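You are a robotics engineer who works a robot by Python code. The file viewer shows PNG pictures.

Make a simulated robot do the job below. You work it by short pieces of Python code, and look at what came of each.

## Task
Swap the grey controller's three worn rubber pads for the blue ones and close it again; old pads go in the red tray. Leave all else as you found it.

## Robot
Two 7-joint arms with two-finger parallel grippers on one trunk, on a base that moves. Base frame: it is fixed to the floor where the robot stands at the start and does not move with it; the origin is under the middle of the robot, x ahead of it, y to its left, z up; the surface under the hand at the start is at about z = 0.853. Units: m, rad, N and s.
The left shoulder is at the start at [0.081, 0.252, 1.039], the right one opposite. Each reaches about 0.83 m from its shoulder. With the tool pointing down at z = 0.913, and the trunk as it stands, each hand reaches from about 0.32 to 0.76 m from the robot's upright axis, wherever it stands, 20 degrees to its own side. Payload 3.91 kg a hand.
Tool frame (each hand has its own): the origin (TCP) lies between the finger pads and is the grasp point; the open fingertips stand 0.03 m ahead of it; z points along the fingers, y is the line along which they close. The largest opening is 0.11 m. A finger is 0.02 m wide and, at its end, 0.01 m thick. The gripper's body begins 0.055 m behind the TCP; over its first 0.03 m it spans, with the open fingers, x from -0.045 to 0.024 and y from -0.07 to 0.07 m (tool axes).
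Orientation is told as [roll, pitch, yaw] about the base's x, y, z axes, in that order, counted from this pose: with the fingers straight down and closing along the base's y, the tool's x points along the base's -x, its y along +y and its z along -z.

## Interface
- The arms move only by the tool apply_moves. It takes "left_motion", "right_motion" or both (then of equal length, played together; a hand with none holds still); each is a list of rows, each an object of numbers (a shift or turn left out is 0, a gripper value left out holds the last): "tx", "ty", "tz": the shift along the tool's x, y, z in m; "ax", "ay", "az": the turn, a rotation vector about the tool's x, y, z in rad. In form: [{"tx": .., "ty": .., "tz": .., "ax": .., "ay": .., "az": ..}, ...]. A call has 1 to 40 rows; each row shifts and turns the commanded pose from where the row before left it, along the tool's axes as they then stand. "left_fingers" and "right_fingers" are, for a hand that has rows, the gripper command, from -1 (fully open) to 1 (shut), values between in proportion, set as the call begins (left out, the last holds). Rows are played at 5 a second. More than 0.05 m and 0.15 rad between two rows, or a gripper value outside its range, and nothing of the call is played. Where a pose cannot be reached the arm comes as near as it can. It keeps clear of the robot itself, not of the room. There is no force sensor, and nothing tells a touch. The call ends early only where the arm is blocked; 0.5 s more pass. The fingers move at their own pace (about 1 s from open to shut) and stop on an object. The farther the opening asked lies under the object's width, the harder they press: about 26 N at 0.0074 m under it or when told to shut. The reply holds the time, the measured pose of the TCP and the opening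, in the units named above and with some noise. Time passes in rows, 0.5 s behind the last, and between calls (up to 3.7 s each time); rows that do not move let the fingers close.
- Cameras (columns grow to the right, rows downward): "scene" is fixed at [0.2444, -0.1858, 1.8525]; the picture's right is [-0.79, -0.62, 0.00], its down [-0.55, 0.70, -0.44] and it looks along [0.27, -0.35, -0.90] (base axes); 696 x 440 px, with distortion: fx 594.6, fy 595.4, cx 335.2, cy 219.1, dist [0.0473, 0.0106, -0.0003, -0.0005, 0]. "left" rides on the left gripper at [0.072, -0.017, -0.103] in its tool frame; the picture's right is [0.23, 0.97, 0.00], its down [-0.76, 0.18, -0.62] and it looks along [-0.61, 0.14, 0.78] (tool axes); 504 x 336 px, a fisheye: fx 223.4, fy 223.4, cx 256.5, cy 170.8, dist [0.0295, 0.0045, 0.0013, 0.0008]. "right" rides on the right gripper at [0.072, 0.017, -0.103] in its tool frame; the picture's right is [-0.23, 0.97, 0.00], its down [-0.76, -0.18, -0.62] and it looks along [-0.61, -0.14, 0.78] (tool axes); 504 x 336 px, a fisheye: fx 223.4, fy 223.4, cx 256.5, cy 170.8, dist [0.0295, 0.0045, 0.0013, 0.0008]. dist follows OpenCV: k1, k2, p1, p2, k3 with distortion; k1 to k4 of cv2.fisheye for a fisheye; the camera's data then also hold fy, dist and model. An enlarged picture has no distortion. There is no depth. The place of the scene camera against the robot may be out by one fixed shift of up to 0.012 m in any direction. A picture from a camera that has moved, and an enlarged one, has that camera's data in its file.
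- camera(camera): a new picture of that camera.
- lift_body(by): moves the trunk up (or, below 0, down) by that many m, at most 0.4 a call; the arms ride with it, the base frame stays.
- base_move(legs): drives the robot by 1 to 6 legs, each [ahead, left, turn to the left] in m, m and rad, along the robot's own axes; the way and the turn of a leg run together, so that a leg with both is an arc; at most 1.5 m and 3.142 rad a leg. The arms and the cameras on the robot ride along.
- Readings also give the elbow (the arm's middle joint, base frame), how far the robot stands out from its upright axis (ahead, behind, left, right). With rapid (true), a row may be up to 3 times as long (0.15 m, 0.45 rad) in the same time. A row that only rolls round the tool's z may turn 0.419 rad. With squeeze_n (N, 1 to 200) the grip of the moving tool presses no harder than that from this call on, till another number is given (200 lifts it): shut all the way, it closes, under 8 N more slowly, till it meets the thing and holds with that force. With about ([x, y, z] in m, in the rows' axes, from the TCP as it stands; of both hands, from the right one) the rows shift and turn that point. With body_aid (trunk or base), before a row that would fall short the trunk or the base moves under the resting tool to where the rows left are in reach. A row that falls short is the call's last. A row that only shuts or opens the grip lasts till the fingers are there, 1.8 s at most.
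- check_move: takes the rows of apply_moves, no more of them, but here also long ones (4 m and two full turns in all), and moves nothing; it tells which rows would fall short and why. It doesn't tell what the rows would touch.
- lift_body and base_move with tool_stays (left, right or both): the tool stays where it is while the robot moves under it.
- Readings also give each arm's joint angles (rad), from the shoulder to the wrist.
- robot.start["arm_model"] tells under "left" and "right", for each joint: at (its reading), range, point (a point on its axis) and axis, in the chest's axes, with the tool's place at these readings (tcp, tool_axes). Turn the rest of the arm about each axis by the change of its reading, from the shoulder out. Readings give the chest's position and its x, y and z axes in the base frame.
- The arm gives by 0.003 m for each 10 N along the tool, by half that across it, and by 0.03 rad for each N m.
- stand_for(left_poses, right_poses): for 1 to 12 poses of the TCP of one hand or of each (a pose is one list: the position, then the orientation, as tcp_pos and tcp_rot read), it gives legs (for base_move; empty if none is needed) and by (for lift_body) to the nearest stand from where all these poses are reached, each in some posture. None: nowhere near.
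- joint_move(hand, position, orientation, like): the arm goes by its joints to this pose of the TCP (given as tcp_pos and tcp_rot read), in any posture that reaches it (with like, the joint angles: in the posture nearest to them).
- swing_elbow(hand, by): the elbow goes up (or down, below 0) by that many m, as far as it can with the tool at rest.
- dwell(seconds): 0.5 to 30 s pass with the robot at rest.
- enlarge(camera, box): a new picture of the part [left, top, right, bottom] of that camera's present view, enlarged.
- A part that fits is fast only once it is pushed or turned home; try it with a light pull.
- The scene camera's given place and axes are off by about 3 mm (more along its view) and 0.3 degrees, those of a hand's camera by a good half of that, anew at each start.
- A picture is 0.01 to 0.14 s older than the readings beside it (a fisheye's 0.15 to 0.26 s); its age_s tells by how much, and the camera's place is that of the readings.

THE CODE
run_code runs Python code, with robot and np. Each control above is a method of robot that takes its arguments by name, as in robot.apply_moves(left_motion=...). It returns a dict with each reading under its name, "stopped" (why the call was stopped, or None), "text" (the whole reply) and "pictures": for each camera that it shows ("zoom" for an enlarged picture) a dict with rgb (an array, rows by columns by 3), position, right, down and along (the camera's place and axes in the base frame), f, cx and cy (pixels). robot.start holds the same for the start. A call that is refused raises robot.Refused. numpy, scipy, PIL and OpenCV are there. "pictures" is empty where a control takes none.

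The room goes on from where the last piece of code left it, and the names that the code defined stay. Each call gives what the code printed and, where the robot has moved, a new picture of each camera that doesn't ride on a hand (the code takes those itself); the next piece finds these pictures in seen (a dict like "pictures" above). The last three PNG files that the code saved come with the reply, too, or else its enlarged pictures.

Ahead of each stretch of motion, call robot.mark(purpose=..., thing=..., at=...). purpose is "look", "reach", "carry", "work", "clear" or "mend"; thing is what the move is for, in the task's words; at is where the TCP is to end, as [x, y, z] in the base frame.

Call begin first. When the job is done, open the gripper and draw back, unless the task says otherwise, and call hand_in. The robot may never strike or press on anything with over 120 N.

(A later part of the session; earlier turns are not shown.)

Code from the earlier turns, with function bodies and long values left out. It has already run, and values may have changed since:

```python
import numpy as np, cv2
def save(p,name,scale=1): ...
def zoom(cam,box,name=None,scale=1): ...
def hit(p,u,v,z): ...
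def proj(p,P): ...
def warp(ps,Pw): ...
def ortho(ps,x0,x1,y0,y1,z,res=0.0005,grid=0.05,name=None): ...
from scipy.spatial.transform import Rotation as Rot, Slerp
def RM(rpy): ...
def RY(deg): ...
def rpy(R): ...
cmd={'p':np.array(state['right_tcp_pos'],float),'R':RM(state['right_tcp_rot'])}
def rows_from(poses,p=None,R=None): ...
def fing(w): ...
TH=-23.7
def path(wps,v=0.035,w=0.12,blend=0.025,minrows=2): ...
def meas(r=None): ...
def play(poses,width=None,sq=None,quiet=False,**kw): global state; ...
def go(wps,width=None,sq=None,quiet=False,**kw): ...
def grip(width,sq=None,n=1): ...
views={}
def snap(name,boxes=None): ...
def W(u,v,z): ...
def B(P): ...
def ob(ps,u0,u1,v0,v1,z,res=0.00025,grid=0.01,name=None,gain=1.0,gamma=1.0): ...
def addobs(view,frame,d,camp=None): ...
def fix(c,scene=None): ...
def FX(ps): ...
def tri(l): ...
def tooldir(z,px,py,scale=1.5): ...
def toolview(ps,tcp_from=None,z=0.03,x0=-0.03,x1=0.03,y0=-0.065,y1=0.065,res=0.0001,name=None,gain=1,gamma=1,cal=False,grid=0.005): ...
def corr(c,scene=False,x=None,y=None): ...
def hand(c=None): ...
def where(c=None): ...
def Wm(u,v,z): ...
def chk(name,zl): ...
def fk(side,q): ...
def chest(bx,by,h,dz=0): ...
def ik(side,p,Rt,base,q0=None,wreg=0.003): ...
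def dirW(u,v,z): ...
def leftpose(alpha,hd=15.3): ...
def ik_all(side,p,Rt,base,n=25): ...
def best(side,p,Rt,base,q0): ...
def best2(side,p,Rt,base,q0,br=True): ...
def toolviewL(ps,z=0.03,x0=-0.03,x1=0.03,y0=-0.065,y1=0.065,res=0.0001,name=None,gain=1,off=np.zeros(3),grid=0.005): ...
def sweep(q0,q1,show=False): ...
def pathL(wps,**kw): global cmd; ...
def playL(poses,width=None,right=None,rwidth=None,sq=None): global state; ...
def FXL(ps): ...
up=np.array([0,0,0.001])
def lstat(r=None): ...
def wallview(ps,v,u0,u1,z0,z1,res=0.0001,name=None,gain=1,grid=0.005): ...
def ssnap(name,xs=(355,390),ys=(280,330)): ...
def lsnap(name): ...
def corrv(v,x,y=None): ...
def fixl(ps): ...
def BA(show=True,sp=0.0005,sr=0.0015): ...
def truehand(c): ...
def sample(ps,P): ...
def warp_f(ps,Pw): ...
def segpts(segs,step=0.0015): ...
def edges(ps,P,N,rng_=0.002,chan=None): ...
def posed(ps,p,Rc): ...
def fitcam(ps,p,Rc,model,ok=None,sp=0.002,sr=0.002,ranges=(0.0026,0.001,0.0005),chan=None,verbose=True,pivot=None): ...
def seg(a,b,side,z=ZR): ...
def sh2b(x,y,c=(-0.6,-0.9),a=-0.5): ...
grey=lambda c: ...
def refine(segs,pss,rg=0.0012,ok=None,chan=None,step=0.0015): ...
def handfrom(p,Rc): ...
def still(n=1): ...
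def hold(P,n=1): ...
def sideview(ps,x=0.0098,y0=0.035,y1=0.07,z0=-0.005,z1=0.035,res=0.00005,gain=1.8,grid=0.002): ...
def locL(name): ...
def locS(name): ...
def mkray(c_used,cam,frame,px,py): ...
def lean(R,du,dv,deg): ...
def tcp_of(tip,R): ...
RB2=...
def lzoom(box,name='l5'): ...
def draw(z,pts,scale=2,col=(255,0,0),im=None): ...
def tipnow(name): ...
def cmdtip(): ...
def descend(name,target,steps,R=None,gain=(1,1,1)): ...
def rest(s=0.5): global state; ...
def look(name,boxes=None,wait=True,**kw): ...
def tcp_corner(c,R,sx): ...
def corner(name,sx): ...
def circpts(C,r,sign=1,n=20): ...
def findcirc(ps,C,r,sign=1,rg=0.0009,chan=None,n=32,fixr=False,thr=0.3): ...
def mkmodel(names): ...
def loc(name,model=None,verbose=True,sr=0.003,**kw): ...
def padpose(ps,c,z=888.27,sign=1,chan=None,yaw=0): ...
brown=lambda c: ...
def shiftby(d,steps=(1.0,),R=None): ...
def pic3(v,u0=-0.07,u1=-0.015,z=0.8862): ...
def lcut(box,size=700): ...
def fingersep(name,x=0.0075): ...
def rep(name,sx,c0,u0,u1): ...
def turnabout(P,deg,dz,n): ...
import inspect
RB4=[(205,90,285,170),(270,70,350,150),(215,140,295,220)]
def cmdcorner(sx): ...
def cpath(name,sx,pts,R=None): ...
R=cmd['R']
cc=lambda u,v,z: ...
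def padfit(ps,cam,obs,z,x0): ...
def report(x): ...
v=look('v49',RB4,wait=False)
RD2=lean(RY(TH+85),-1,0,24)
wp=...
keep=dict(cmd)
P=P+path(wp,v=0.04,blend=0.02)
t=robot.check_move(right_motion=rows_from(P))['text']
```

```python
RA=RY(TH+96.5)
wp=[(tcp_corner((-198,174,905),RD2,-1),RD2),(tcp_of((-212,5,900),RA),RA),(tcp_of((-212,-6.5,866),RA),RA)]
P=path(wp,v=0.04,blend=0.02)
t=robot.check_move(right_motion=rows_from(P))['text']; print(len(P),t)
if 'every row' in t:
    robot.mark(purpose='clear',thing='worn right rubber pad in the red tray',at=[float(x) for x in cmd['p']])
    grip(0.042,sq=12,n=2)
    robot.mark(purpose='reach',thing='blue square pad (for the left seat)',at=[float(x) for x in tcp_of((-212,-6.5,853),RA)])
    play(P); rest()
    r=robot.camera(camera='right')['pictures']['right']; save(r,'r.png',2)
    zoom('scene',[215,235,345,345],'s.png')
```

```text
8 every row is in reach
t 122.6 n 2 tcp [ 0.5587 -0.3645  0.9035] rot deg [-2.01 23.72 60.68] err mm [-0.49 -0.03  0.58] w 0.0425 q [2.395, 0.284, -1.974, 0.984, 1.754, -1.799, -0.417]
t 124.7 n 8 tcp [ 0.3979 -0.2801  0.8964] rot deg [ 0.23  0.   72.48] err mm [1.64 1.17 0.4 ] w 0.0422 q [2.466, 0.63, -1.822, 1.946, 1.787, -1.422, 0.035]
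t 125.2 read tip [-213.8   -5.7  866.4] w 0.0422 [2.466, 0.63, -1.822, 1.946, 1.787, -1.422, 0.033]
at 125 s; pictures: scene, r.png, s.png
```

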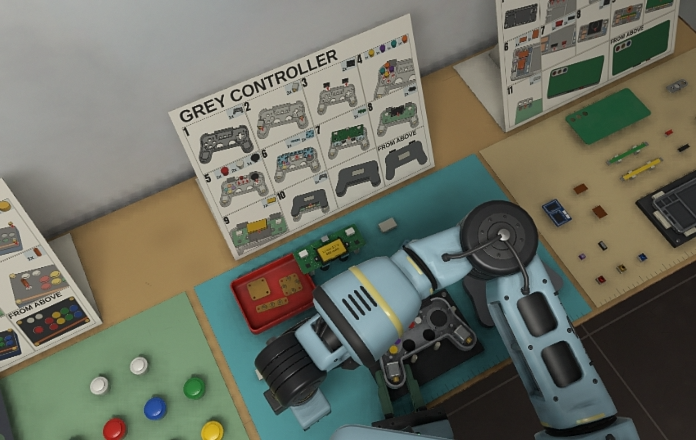

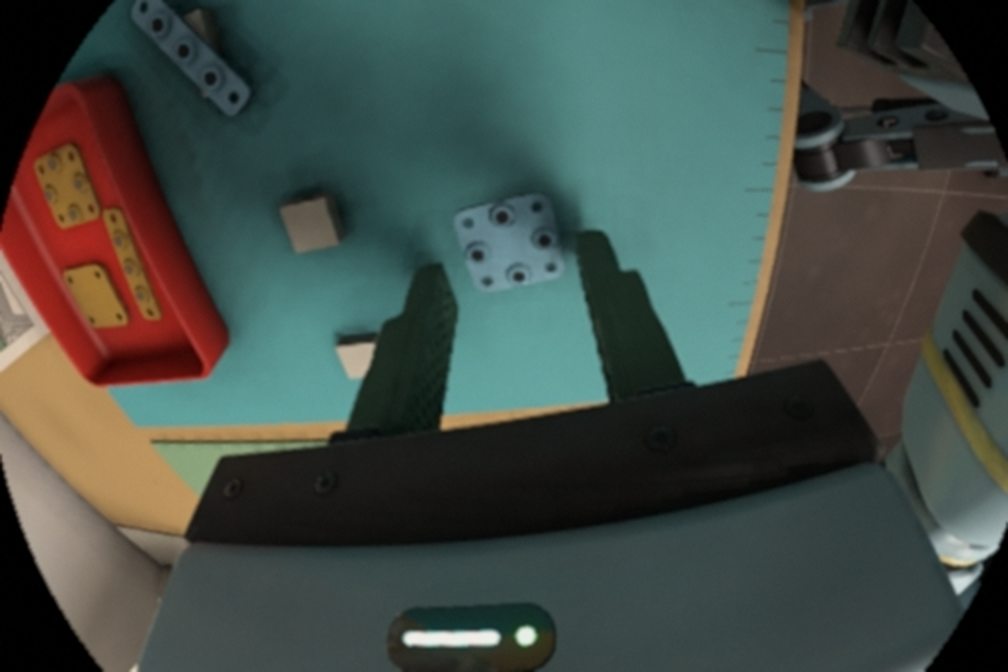

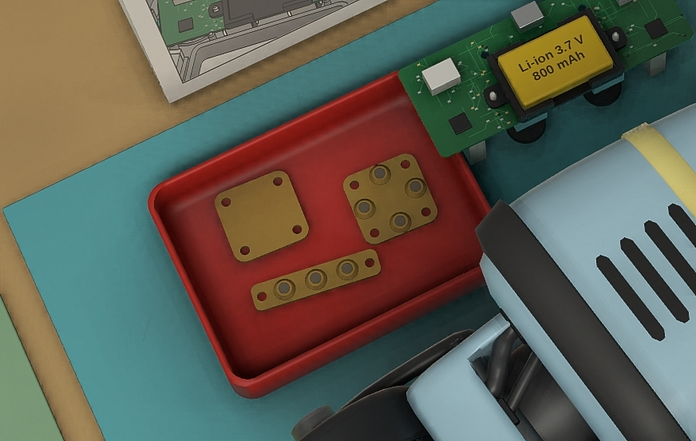

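```python
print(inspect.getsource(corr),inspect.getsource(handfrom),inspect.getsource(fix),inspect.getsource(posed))
def pills(ps,c,z,yaw,offs=((12,0),(0,12),(-12,0),(0,-12)),rg=0.002):
    o=[]; a=np.radians(yaw)
    for du,dv in offs:
        C,r,q=findcirc(ps,Wm(c[0]+du*np.cos(a)-dv*np.sin(a),c[1]+du*np.sin(a)+dv*np.cos(a),z),0.0024,-1,rg=rg,fixr=True,n=24)
        if q>0.45: o.append((complex(du,dv),complex(*B(C)[:2]*1e3),q))
    if len(o)<2: print('pills',len(o)); return None
    A=np.array([x[0] for x in o]); Bv=np.array([x[1] for x in o]); k=((Bv-Bv.mean())*np.conj(A-A.mean())).sum()/(abs(A-A.mean())**2).sum(); c0=Bv.mean()-k*A.mean()
    return np.array([c0.real,c0.imag]),np.degrees(np.angle(k)),abs(k),len(o)
def inhand(name,c,z,yaw,offs=((12,0),(0,12),(-12,0),(0,-12)),boxes=((215,85,295,165),)):
    """pad pose from its pills (level pad), in the bench frame of the readings and in the tool frame"""
    v=snap(name,boxes=list(boxes)); p,Rc=corr(v['zs'][0]); ps=posed(v['zs'],p,Rc); ph,Rt=handfrom(p,Rc); v['ps']=ps; v['hand']=(ph,Rt); v['cam']=(p,Rc)
    C=B(p)*1e3; c=np.array(c,float)
    for k in range(3):
        r=pills(ps,c,z,yaw,offs,rg=0.002 if k==0 else 0.0008)
        if r is None: return v
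        c,yaw,s,n=r; c=C[:2]+(c-C[:2])/s; z=C[2]+(z-C[2])/s
    T=Rt.T@(Wm(c[0],c[1],z)-ph)*1e3
    print('pills',n,'centre',np.round(c,2),'z',round(z,2),'turn',round(yaw,2),'| tool',np.round(T,2),'hand yaw',round(np.degrees(rpy(Rt)[2])-TH,2),'tip',np.round(tipnow(name),2),'cmd',np.round(cmdtip(),2))
    v['pad']=(c,z,yaw,T); return v
v=inhand('a1',(-209,-6.2),856.7,6.5)
ob(v['ps'],-0.245,-0.175,-0.04,0.03,0.8567,res=0.0001,name='o.png',gain=1.5,grid=0.002)
```

```text
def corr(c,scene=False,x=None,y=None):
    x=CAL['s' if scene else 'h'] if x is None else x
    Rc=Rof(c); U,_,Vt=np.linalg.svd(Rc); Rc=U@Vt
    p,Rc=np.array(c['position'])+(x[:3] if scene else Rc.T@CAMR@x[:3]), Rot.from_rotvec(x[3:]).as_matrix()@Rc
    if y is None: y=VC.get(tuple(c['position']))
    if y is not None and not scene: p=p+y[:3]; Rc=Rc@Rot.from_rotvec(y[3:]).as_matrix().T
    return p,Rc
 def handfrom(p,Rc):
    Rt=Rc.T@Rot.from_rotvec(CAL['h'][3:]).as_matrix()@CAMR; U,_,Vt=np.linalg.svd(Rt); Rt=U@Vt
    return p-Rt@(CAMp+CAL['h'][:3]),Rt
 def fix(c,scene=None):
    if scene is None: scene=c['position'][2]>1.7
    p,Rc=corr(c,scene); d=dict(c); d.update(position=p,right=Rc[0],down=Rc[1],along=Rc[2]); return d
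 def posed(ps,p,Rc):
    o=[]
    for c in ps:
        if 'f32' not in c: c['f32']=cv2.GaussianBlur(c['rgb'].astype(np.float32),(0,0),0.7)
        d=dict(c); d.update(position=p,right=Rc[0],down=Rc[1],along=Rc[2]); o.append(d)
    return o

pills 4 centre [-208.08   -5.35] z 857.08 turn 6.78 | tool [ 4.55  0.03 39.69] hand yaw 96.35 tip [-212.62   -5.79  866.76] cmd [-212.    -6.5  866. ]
at 125 s; pictures: o.png
```

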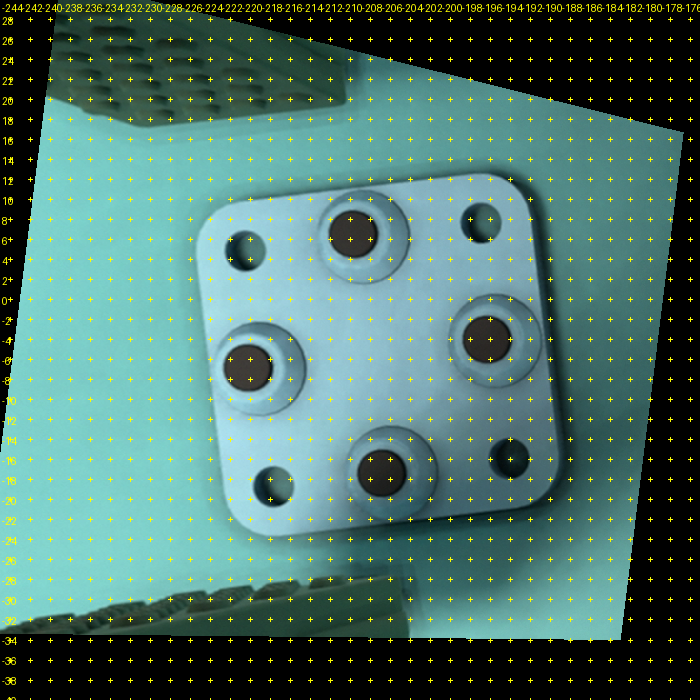

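```python
def pickpath(name,xoff,dz,dyaw):
    T=views[name]['pad'][3]; R0=cmd['R']; R1=Rot.from_euler('z',dyaw,degrees=True).as_matrix()@R0
    d=R0@np.array([T[0]-xoff,T[1],0])*1e-3
    return [(cmd['p']+d*a-up*dz*k,R1) for a,k in ((0.6,0.35),(1,0.72),(1,0.93),(1,1))]
P=pickpath('a1',3.0,14.0,0.4)
robot.mark(purpose='reach',thing='blue square pad (for the left seat)',at=[float(x) for x in P[-1][0]])
play(P); grip(0.0,sq=12,n=2); rest()
v=inhand('a2',(-208.1,-5.35),857.1,6.8)
toolview(v['zs'],z=0.0285,x0=-0.022,x1=0.026,y0=-0.032,y1=0.032,cal=True,gain=1.8,res=0.00007,grid=0.002,name='o.png')
```

```text
t 126.1 n 4 tcp [ 0.3976 -0.2802  0.8818] rot deg [ 0.    0.   73.11] err mm [ 1.83  2.53 -0.2 ] w 0.0422 q [2.443, 0.637, -1.833, 1.958, 1.758, -1.405, 0.031]
t 127.3 n 2 tcp [ 0.3957 -0.2836  0.8836] rot deg [ 0.   -0.17 73.05] err mm [-0.07 -0.87  1.6 ] w 0.0333 q [2.442, 0.642, -1.833, 1.963, 1.754, -1.403, 0.031]
t 127.8 read tip [-209.8   -6.1  853.6] w 0.0333 [2.442, 0.642, -1.833, 1.963, 1.754, -1.403, 0.031]
pills 4 centre [-209.22   -5.64] z 857.64 turn 6.92 | tool [ 1.83 -0.05 26.56] hand yaw 96.94 tip [-211.03   -5.91  854.21] cmd [-210.46   -6.36  852.  ]
at 128 s; pictures: scene, o.png
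```

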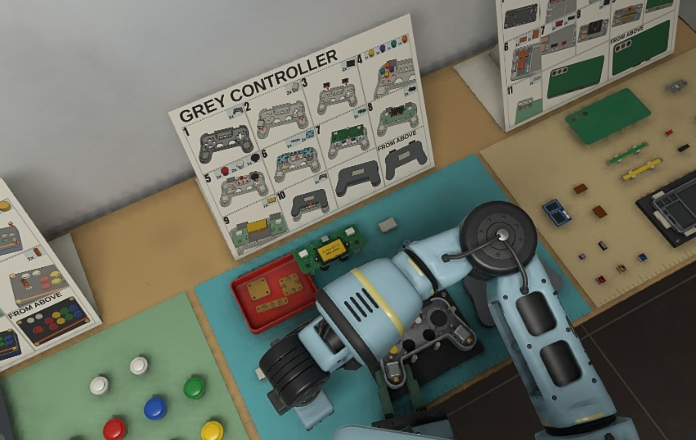

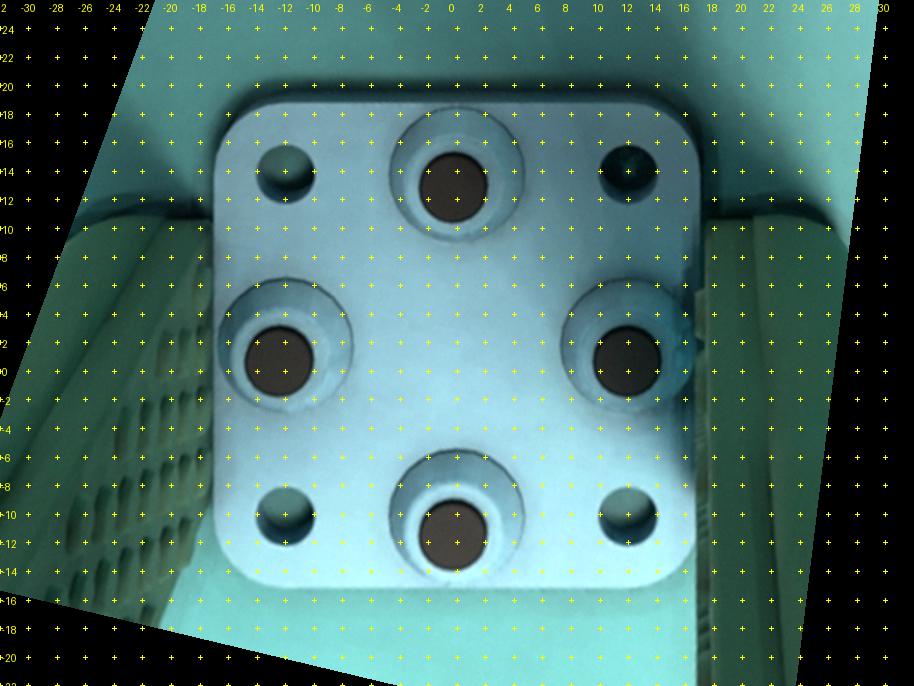

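```python
RP=RY(TH+89.5)
c=cmdtip()
wp=[(tcp_of((c[0]+2,c[1],905),cmd['R']),cmd['R']),(tcp_of((-62,-1,918),RP),RP),(tcp_of((-48.7,-0.6,900.5),RP),RP)]
P=path(wp,v=0.035,blend=0.025)
t=robot.check_move(right_motion=rows_from(P))['text']; print(len(P),t); print(np.round([B(p+R_[:,2]*0.03)*1e3 for p,R_ in P],1))
if 'every row' in t:
    robot.mark(purpose='carry',thing='blue square pad to the left seat',at=[float(x) for x in tcp_of((-48.7,-0.6,892.5),RP)])
    play(P)
    v=look('a3',RB2)
    r=robot.camera(camera='right')['pictures']['right']; save(r,'r.png',2)
    toolview(v['zs'],z=0.0285,x0=-0.022,x1=0.026,y0=-0.032,y1=0.032,cal=True,gain=1.8,res=0.00007,grid=0.002,name='o.png')
    save(lcut([240,50,340,150],900),'l.png')
```

```text
9 every row is in reach
[[-210.    -6.4  864.4]
 [-208.2   -6.3  888.5]
 [-192.3   -5.8  905.5]
 [-162.3   -4.7  909.1]
 [-131.4   -3.5  911.8]
 [-100.4   -2.4  914.6]
 [ -69.6   -1.3  917.1]
 [ -54.3   -0.8  907.9]
 [ -48.7   -0.6  900.5]]
t 130.1 n 9 tcp [ 0.3383 -0.4336  0.9335] rot deg [ 0.17  0.11 66.  ] err mm [ 2.27 -0.43  3.  ] w 0.0333 q [2.639, 1.152, -1.843, 2.213, 1.831, -1.595, -0.082]
t 130.6 read tip [-49.4   1.7 903.8] w 0.0333 [2.639, 1.152, -1.843, 2.213, 1.831, -1.595, -0.082]
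  edges 320 inl 312 med mm 0.016 corr [-2.    0.32  0.73  1.27  4.23  7.58]
a3 tip [-48.56   0.77 902.05] minus cmd [0.14 1.37 1.55] yaw 90.06 rot err [-0.4   0.15 -0.56]
at 131 s; pictures: scene, r.png, o.png, l.png
```

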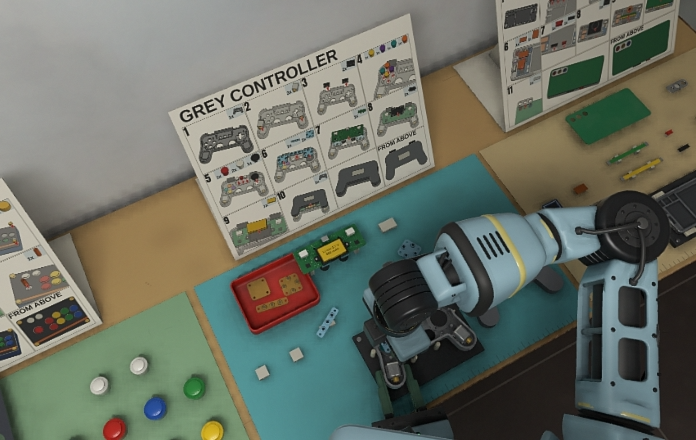

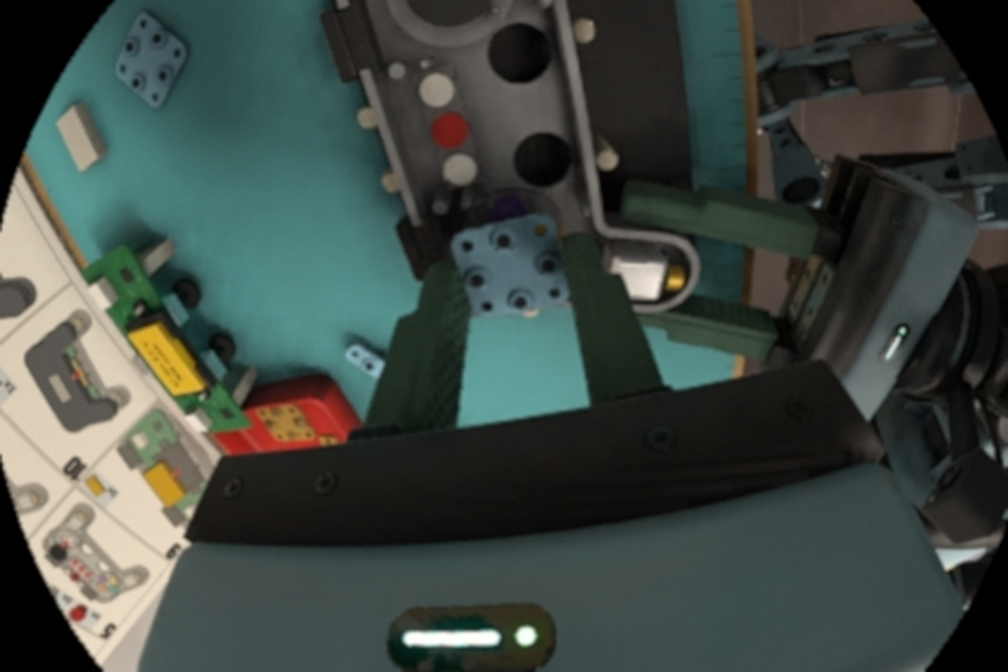

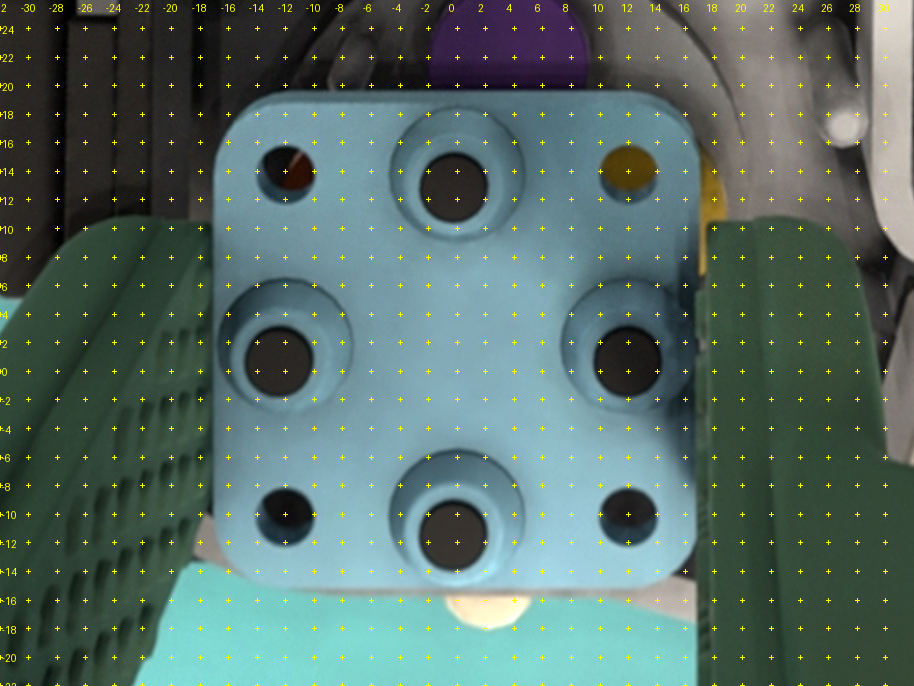

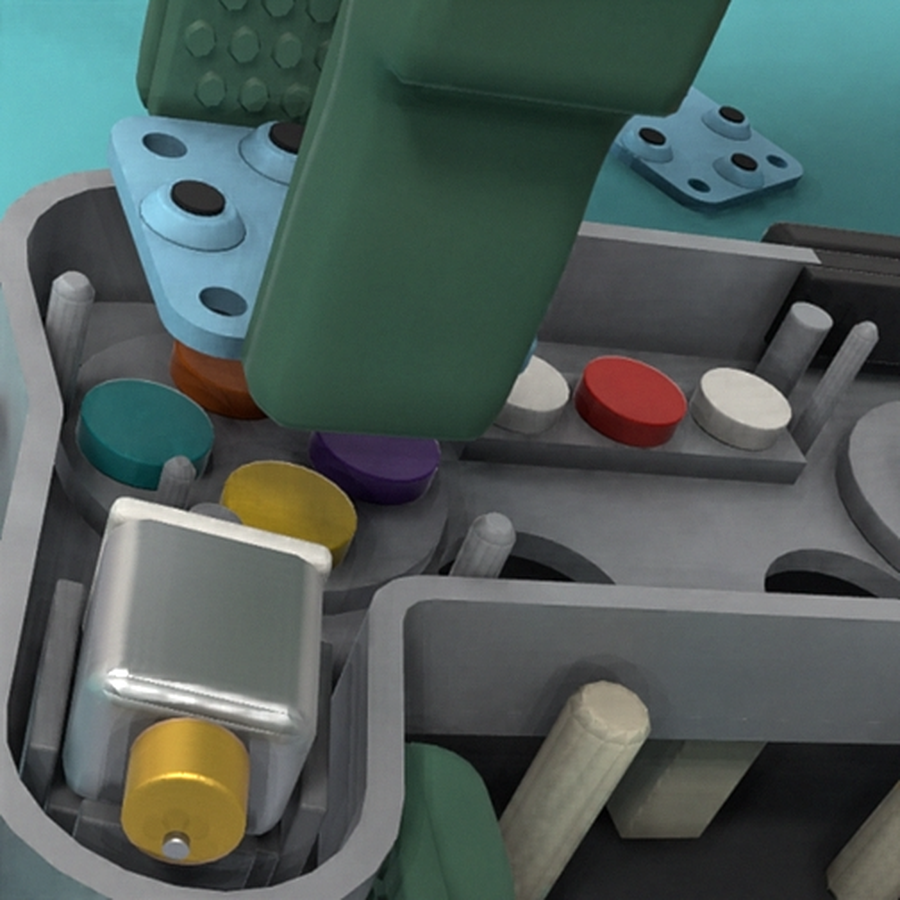

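```python
def padin(name,T):
    ph,Rt=views[name]['hand']; c=B(ph+Rt@(np.array([T[0],T[1],30.63])*1e-3))*1e3
    o=[B(ph+Rt@(np.array([T[0]+a,T[1]+b,30.63])*1e-3))*1e3 for a,b in ((12,-12),(-12,12))]
    print('pad underside centre',np.round(c,2),'holes',np.round(o,2).tolist()); return c,o
TA=views['a2']['pad'][3]; padin('a3',TA)
R=RY(TH+89.15)
P=[(tcp_of(t,R),R) for t in ((-48.8,-1.3,898.5),(-48.8,-1.6,895.5),(-48.8,-1.6,892.8),(-48.8,-1.6,891.4))]
robot.mark(purpose='carry',thing='blue square pad onto the left pins',at=[float(x) for x in P[-1][0]])
play(P); v=look('a4',RB2); c,o=padin('a4',TA)
print('hole-pin',np.round(o[0][:2]-(-34.83,11.31),2),np.round(o[1][:2]-(-59.0,-12.46),2))
ob(v['ps'],-0.075,-0.015,-0.035,0.035,0.8888,res=0.00008,name='o.png',gain=2.0,grid=0.002)
save(lcut([240,50,340,150],900),'l.png')
```

```text
pad underside centre [-46.73   0.82 901.43] holes [[-34.74, 12.83, 901.37], [-58.72, -11.19, 901.48]]
t 131.6 n 4 tcp [ 0.3356 -0.432   0.9226] rot deg [ 0.17  0.   65.26] err mm [0.45 0.67 1.2 ] w 0.0333 q [2.616, 1.155, -1.852, 2.229, 1.806, -1.576, -0.061]
t 132.1 read tip [-49.6  -1.5 892.7] w 0.0333 [2.616, 1.155, -1.852, 2.229, 1.806, -1.574, -0.063]
  edges 339 inl 330 med mm 0.015 corr [-0.09 -0.02 -1.01  0.6   0.26  7.04]
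a4 tip [-49.25  -1.54 891.21] minus cmd [-0.45  0.06 -0.19] yaw 89.57 rot err [-0.32  0.07 -0.42]
pad underside centre [-47.42  -1.51 890.58] holes [[-35.33, 10.4, 890.53], [-59.51, -13.42, 890.63]]
hole-pin [-0.5  -0.91] [-0.51 -0.96]
at 132 s; pictures: scene, o.png, l.png
```

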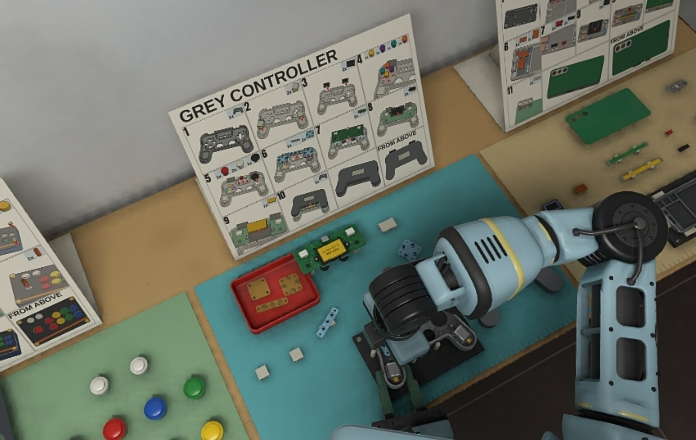

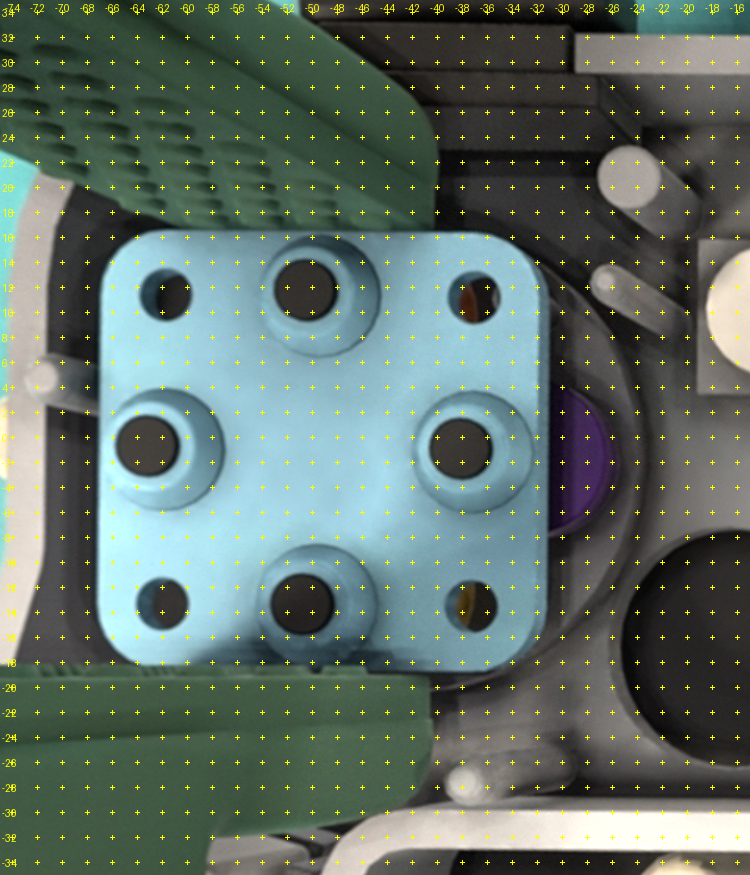

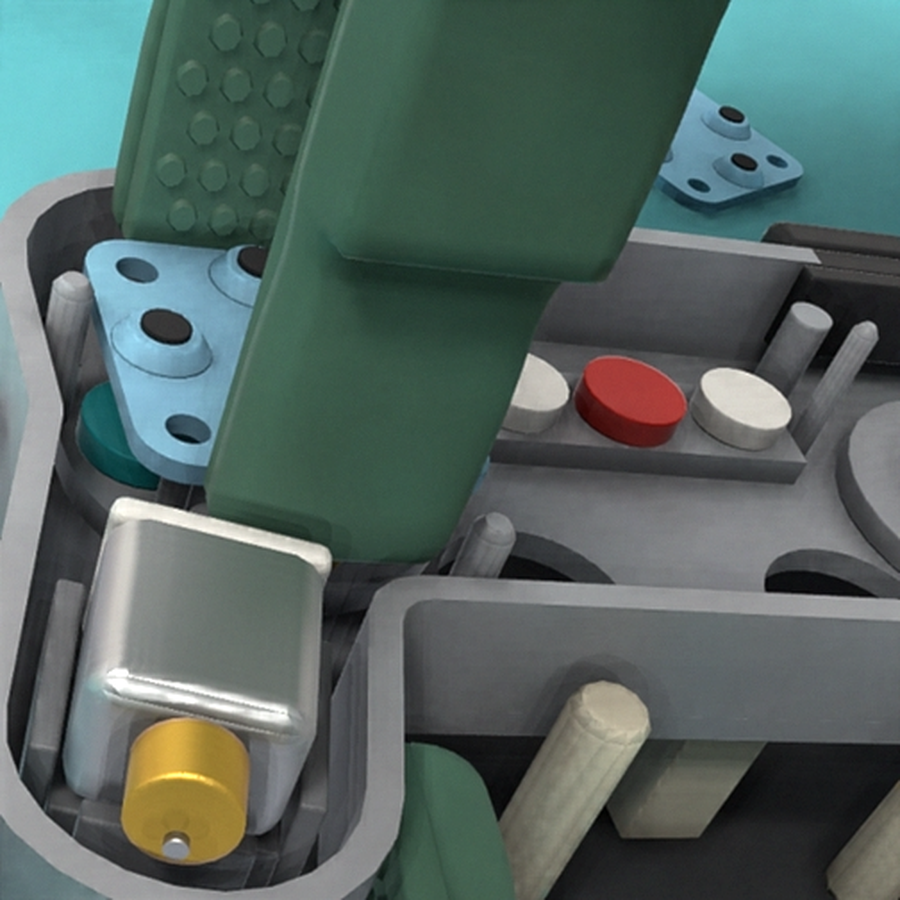

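```python
P=[(tcp_of((-48.35,-0.65,892.2),R),R)]
robot.mark(purpose='carry',thing='blue square pad onto the left pins',at=[float(x) for x in P[-1][0]])
play(P); v=look('a5',RB2); c,o=padin('a5',TA)
print('hole-pin',np.round(o[0][:2]-(-34.83,11.31),2),np.round(o[1][:2]-(-59.0,-12.46),2))
ob(v['ps'],-0.075,-0.015,-0.035,0.035,0.8888,res=0.00008,name='o.png',gain=2.0,grid=0.002)
```

```text
t 132.8 n 1 tcp [ 0.3361 -0.4344  0.9232] rot deg [ 0.17  0.   65.32] err mm [ 0.26 -0.93  1.  ] w 0.0333 q [2.618, 1.157, -1.85, 2.227, 1.808, -1.578, -0.065]
t 133.3 read tip [-47.6  -0.2 893.2] w 0.0333 [2.618, 1.157, -1.85, 2.227, 1.808, -1.578, -0.065]
  edges 340 inl 330 med mm 0.014 corr [-1.44  0.81 -0.63  0.58  0.67  7.43]
a5 tip [-48.39  -1.1  892.2 ] minus cmd [-0.04 -0.45  0.  ] yaw 89.56 rot err [-0.32  0.06 -0.41]
pad underside centre [-46.56  -1.07 891.57] holes [[-34.47, 10.84, 891.52], [-58.65, -12.98, 891.63]]
hole-pin [ 0.36 -0.47] [ 0.35 -0.52]
at 133 s; pictures: scene, o.png
```

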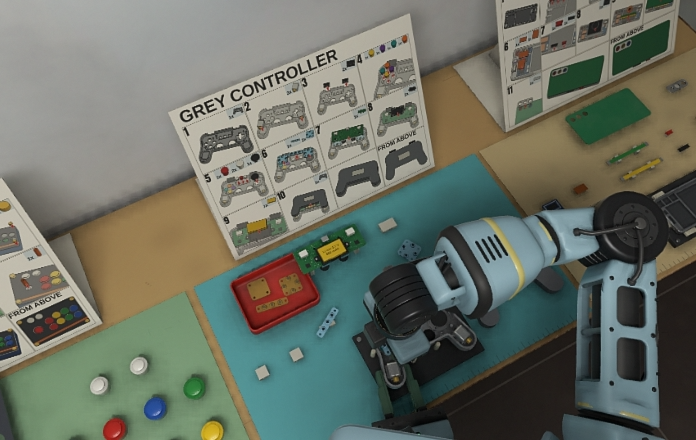

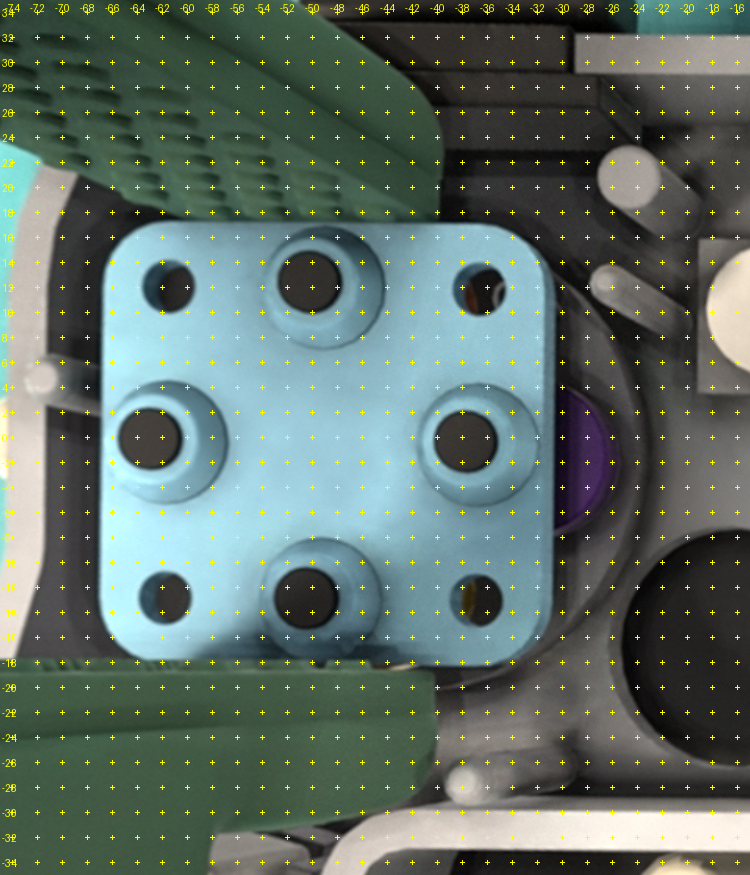

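```python
robot.mark(purpose='clear',thing='blue square pad on the left pins',at=[float(x) for x in cmd['p']])
grip(0.0368,n=1)
v=look('a6',RB2); print(pills(v['ps'],(-46.9,-0.6),888.3,-0.5))
ob(v['ps'],-0.075,-0.015,-0.035,0.035,0.8862,res=0.00008,name='o.png',gain=2.0,grid=0.002)
save(lcut([240,50,340,150],900),'l.png')
```

```text
t 134.0 n 1 tcp [ 0.3358 -0.4345  0.9232] rot deg [ 0.17  0.   65.26] err mm [-0.04 -1.03  1.  ] w 0.0364 q [2.618, 1.159, -1.85, 2.229, 1.808, -1.578, -0.066]
t 134.5 read tip [-47.4  -0.4 893.1] w 0.0364 [2.618, 1.159, -1.85, 2.229, 1.808, -1.578, -0.066]
  edges 341 inl 330 med mm 0.017 corr [-1.06  0.61 -0.55  0.55  0.51  7.74]
a6 tip [-48.13  -0.79 892.2 ] minus cmd [ 0.22 -0.14  0.  ] yaw 89.58 rot err [-0.31  0.04 -0.43]
(array([-46.50060756,  -0.93860611]), np.float64(-0.5398326134078661), np.float64(1.000059614553795), 4)
at 135 s; pictures: scene, o.png, l.png
```

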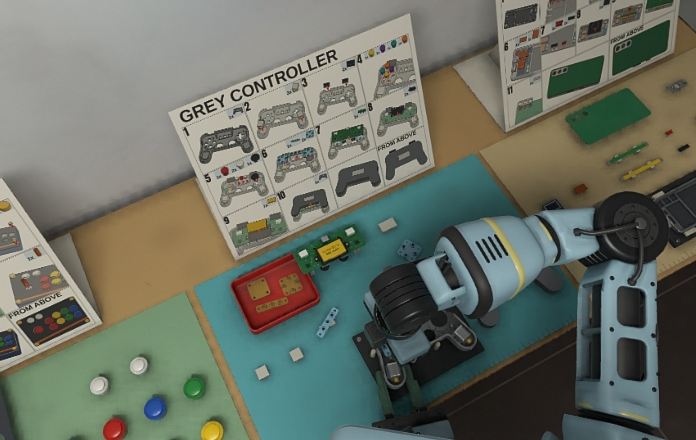

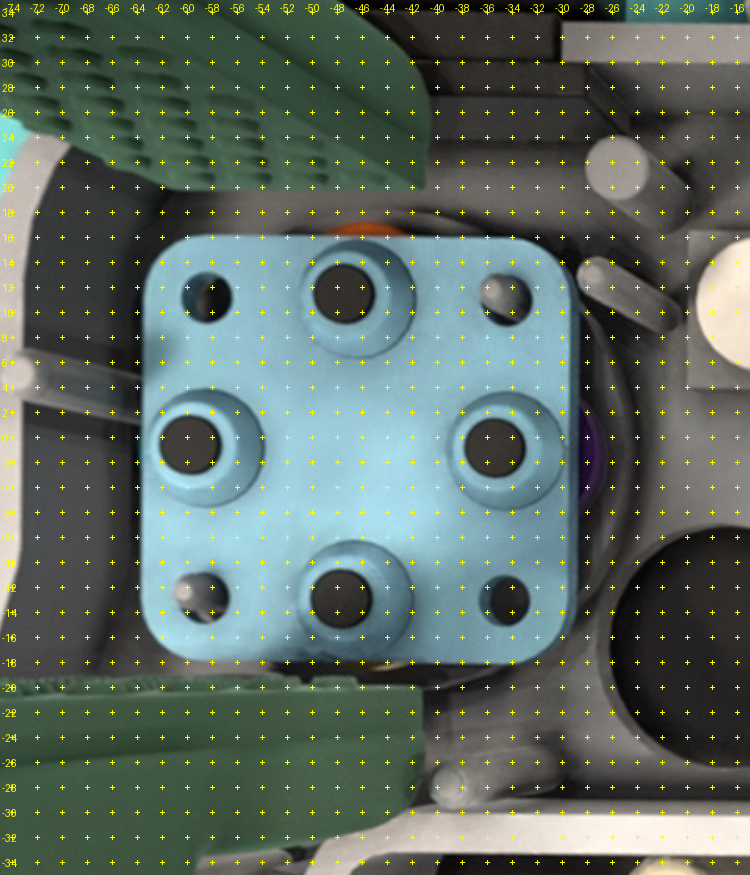

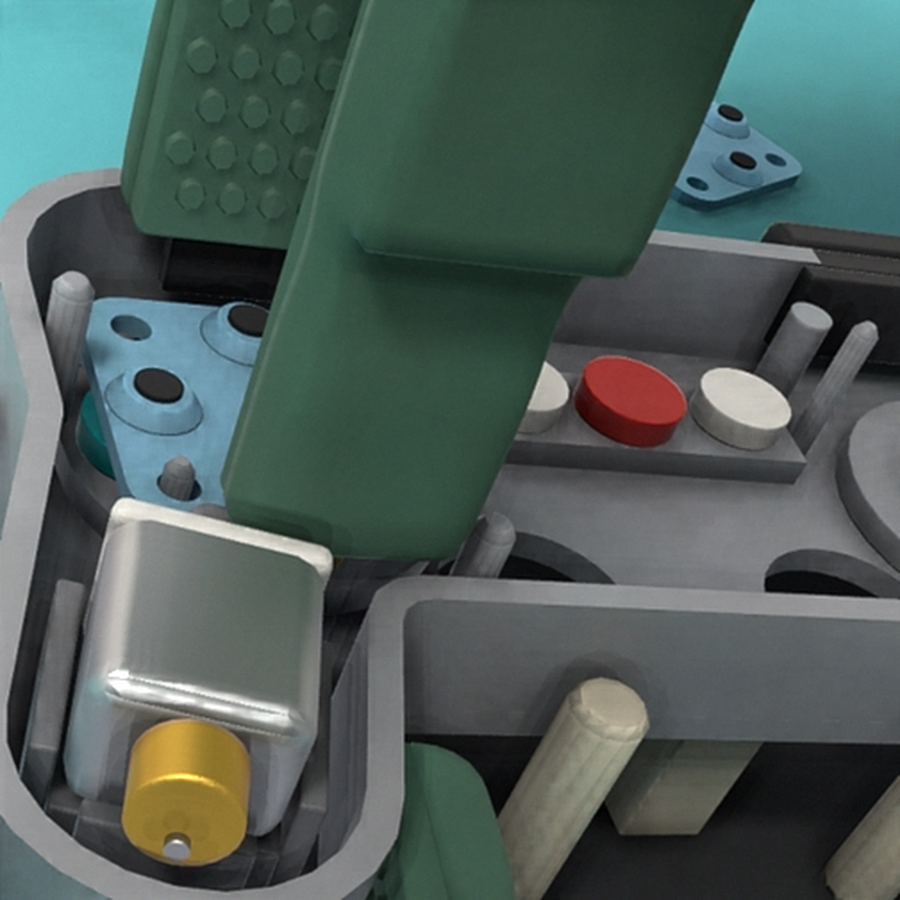

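```python
RBp=RY(TH+118.7); a=np.radians(28.7)
tb=np.array([75.5+2.5*np.cos(a),135+2.5*np.sin(a),866])
c=cmdtip()
wp=[(tcp_of((c[0],c[1],918),cmd['R']),cmd['R']),(tcp_of((tb[0]-8,tb[1]-10,900),RBp),RBp),(tcp_of(tb,RBp),RBp)]
P=[(tcp_of((c[0],c[1],897),cmd['R']),cmd['R'])]
keep=dict(cmd); cmd['p'],cmd['R']=P[-1]; P=P+path(wp,v=0.04,blend=0.012); cmd.update(keep)
t=robot.check_move(right_motion=rows_from(P))['text']; print(len(P),t); print(np.round([B(p+R_[:,2]*0.03)*1e3 for p,R_ in P],1))
if 'every row' in t:
    robot.mark(purpose='reach',thing='blue square pad (for the right seat)',at=[float(x) for x in tcp_of((tb[0],tb[1],853),RBp)])
    play(P); rest()
    v=inhand('b1',(75.5,135),856.9,28.7)
    ob(v['ps'],0.040,0.112,0.10,0.17,0.8567,res=0.0001,name='o.png',gain=1.5,grid=0.002)
    save(lcut([240,50,420,170],900),'l.png')
```

```text
9 every row is in reach
[[-48.3  -0.6 897. ]
 [-48.   -0.3 911.5]
 [-32.   17.  915.5]
 [ -6.5  44.4 911.6]
 [ 19.1  71.8 907.7]
 [ 44.6  99.2 903.8]
 [ 68.6 125.1 897.2]
 [ 75.2 133.1 876.6]
 [ 77.7 136.2 866. ]]
t 136.9 n 9 tcp [ 0.412  -0.6039  0.8951] rot deg [ 0.11 -0.11 94.71] err mm [ 1.51 -0.01 -0.9 ] w 0.0364 q [2.536, 1.326, -1.881, 1.768, 1.674, -1.611, -1.192]
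t 137.4 read tip [ 77.  137.5 865.4] w 0.0364 [2.536, 1.328, -1.881, 1.77, 1.672, -1.611, -1.19]
pills 4 centre [ 77.26 135.62] z 856.64 turn 28.56 | tool [-2.44  0.43 39.64] hand yaw 118.31 tip [ 79.21 137.19 866.28] cmd [ 77.69 136.2  866.  ]
at 137 s; pictures: scene, o.png, l.png
```

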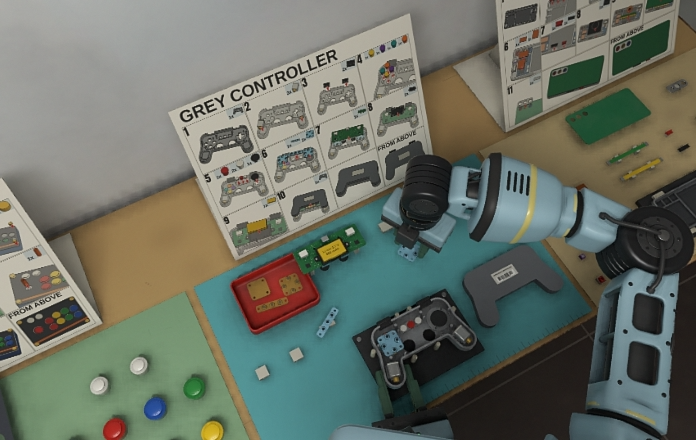

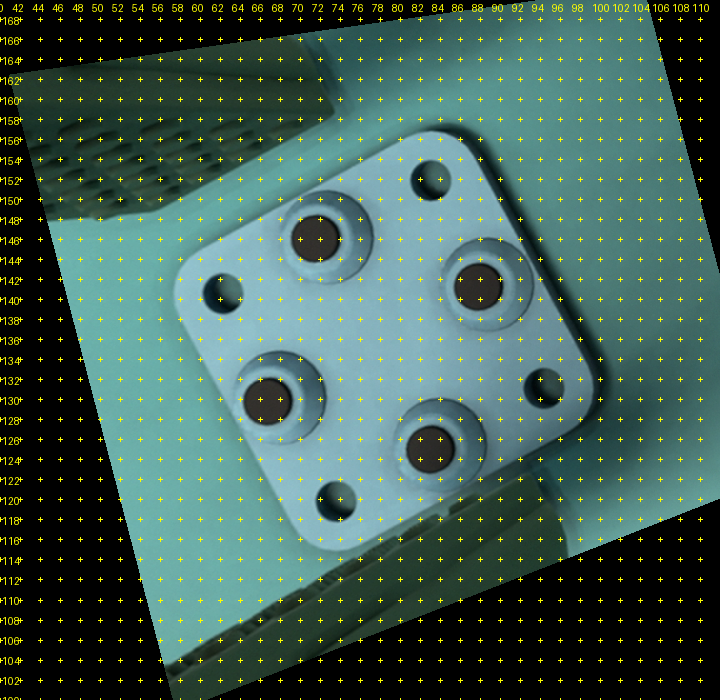

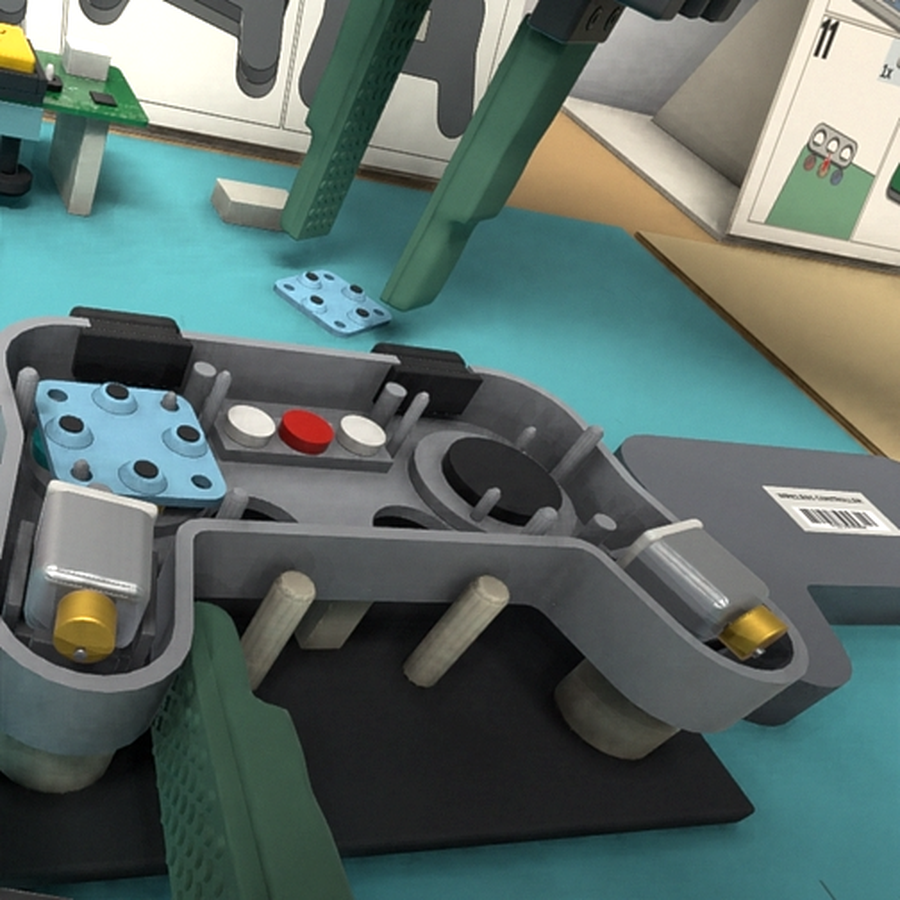

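```python
P=pickpath('b1',-2.5,14.4,0.2)
robot.mark(purpose='reach',thing='blue square pad (for the right seat)',at=[float(x) for x in P[-1][0]])
play(P,width=0.042); grip(0.0,sq=12,n=2); rest()
v=inhand('b2',(77.26,135.6),856.7,28.6)
toolview(v['zs'],z=0.0285,x0=-0.024,x1=0.024,y0=-0.032,y1=0.032,cal=True,gain=1.8,res=0.00007,grid=0.002,name='o.png')
```

```text
t 138.3 n 4 tcp [ 0.4083 -0.6035  0.8826] rot deg [ 0.06 -0.17 95.05] err mm [-1.76  0.48  1.  ] w 0.0423 q [2.51, 1.335, -1.887, 1.78, 1.656, -1.581, -1.196]
t 139.5 n 2 tcp [ 0.4079 -0.6031  0.8826] rot deg [ 0.06 -0.06 95.05] err mm [-2.16  0.88  1.  ] w 0.0333 q [2.508, 1.335, -1.885, 1.784, 1.655, -1.581, -1.192]
t 140.0 read tip [ 78.  133.5 852.6] w 0.0333 [2.508, 1.335, -1.885, 1.784, 1.655, -1.581, -1.192]
pills 4 centre [ 76.79 134.97] z 858.27 turn 28.89 | tool [-1.95 -0.03 26.13] hand yaw 118.76 tip [ 78.53 135.89 854.41] cmd [ 77.95 135.85 851.6 ]
at 140 s; pictures: scene, o.png
```

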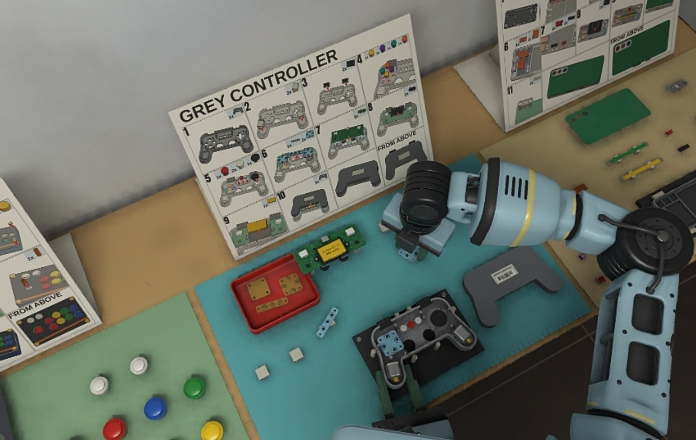

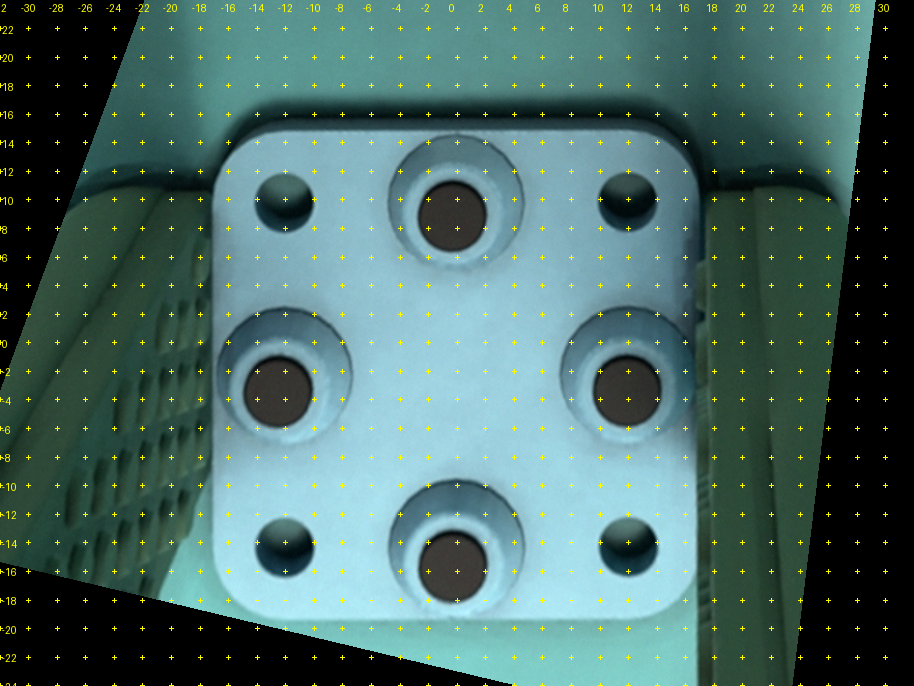

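```python
TB=np.array([-2.05,-0.03,26.3])
R=RY(TH+89.15); c=cmdtip()
wp=[(tcp_of((c[0]-1,c[1]-3,900),cmd['R']),cmd['R']),(tcp_of((48.5,4,922),R),R),(tcp_of((47.2,-1.5,900),R),R)]
P=path(wp,v=0.03,blend=0.025)
t=robot.check_move(right_motion=rows_from(P))['text']; print(len(P),t); print(np.round([B(p+R_[:,2]*0.03)*1e3 for p,R_ in P],1))
if 'every row' in t:
    robot.mark(purpose='carry',thing='blue square pad to the right seat',at=[float(x) for x in tcp_of((47.2,-1.5,892.3),R)])
    play(P)
    RB5=[(180,50,260,130),(240,50,320,130),(290,50,370,130),(215,100,295,180)]
    v=look('b3',RB5); c,o=padin('b3',TB)
    print('hole-pin',np.round(o[0][:2]-(57.3,10.44),2),np.round(o[1][:2]-(32.86,-13.47),2))
    r=robot.camera(camera='right')['pictures']['right']; save(r,'r.png',2)
    toolview(v['zs'],z=0.0285,x0=-0.024,x1=0.024,y0=-0.032,y1=0.032,cal=True,gain=1.8,res=0.00007,grid=0.002,name='o.png')
```

```text
9 every row is in reach
[[ 77.7 135.1 863. ]
 [ 77.  132.8 885. ]
 [ 73.7 117.9 901.6]
 [ 67.8  91.2 907.1]
 [ 61.7  63.6 911.8]
 [ 55.6  36.  916.5]
 [ 49.6   9.1 920.1]
 [ 47.7   0.6 908.3]
 [ 47.2  -1.5 900. ]]
t 142.9 n 9 tcp [ 0.2991 -0.5186  0.9312] rot deg [-0.17 -0.06 65.32] err mm [2.45 2.02 1.2 ] w 0.0333 q [2.628, 1.471, -1.775, 2.286, 1.78, -1.738, -0.279]
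t 143.5 read tip [ 44.4   0.1 901.2] w 0.0333 [2.628, 1.471, -1.775, 2.286, 1.78, -1.738, -0.279]
  edges 106 inl 97 med mm 0.017 corr [ -0.2    0.86   0.05   0.17   0.74 -14.17]
b3 tip [ 45.12  -2.38 900.93] minus cmd [-2.08 -0.88  0.93] yaw 88.25 rot err [ 0.12 -0.02  0.9 ]
pad underside centre [ 43.07  -2.29 900.3 ] holes [[55.43, 9.34, 900.32], [30.71, -13.92, 900.28]]
hole-pin [-1.87 -1.1 ] [-2.15 -0.45]
at 144 s; pictures: scene, r.png, o.png
```

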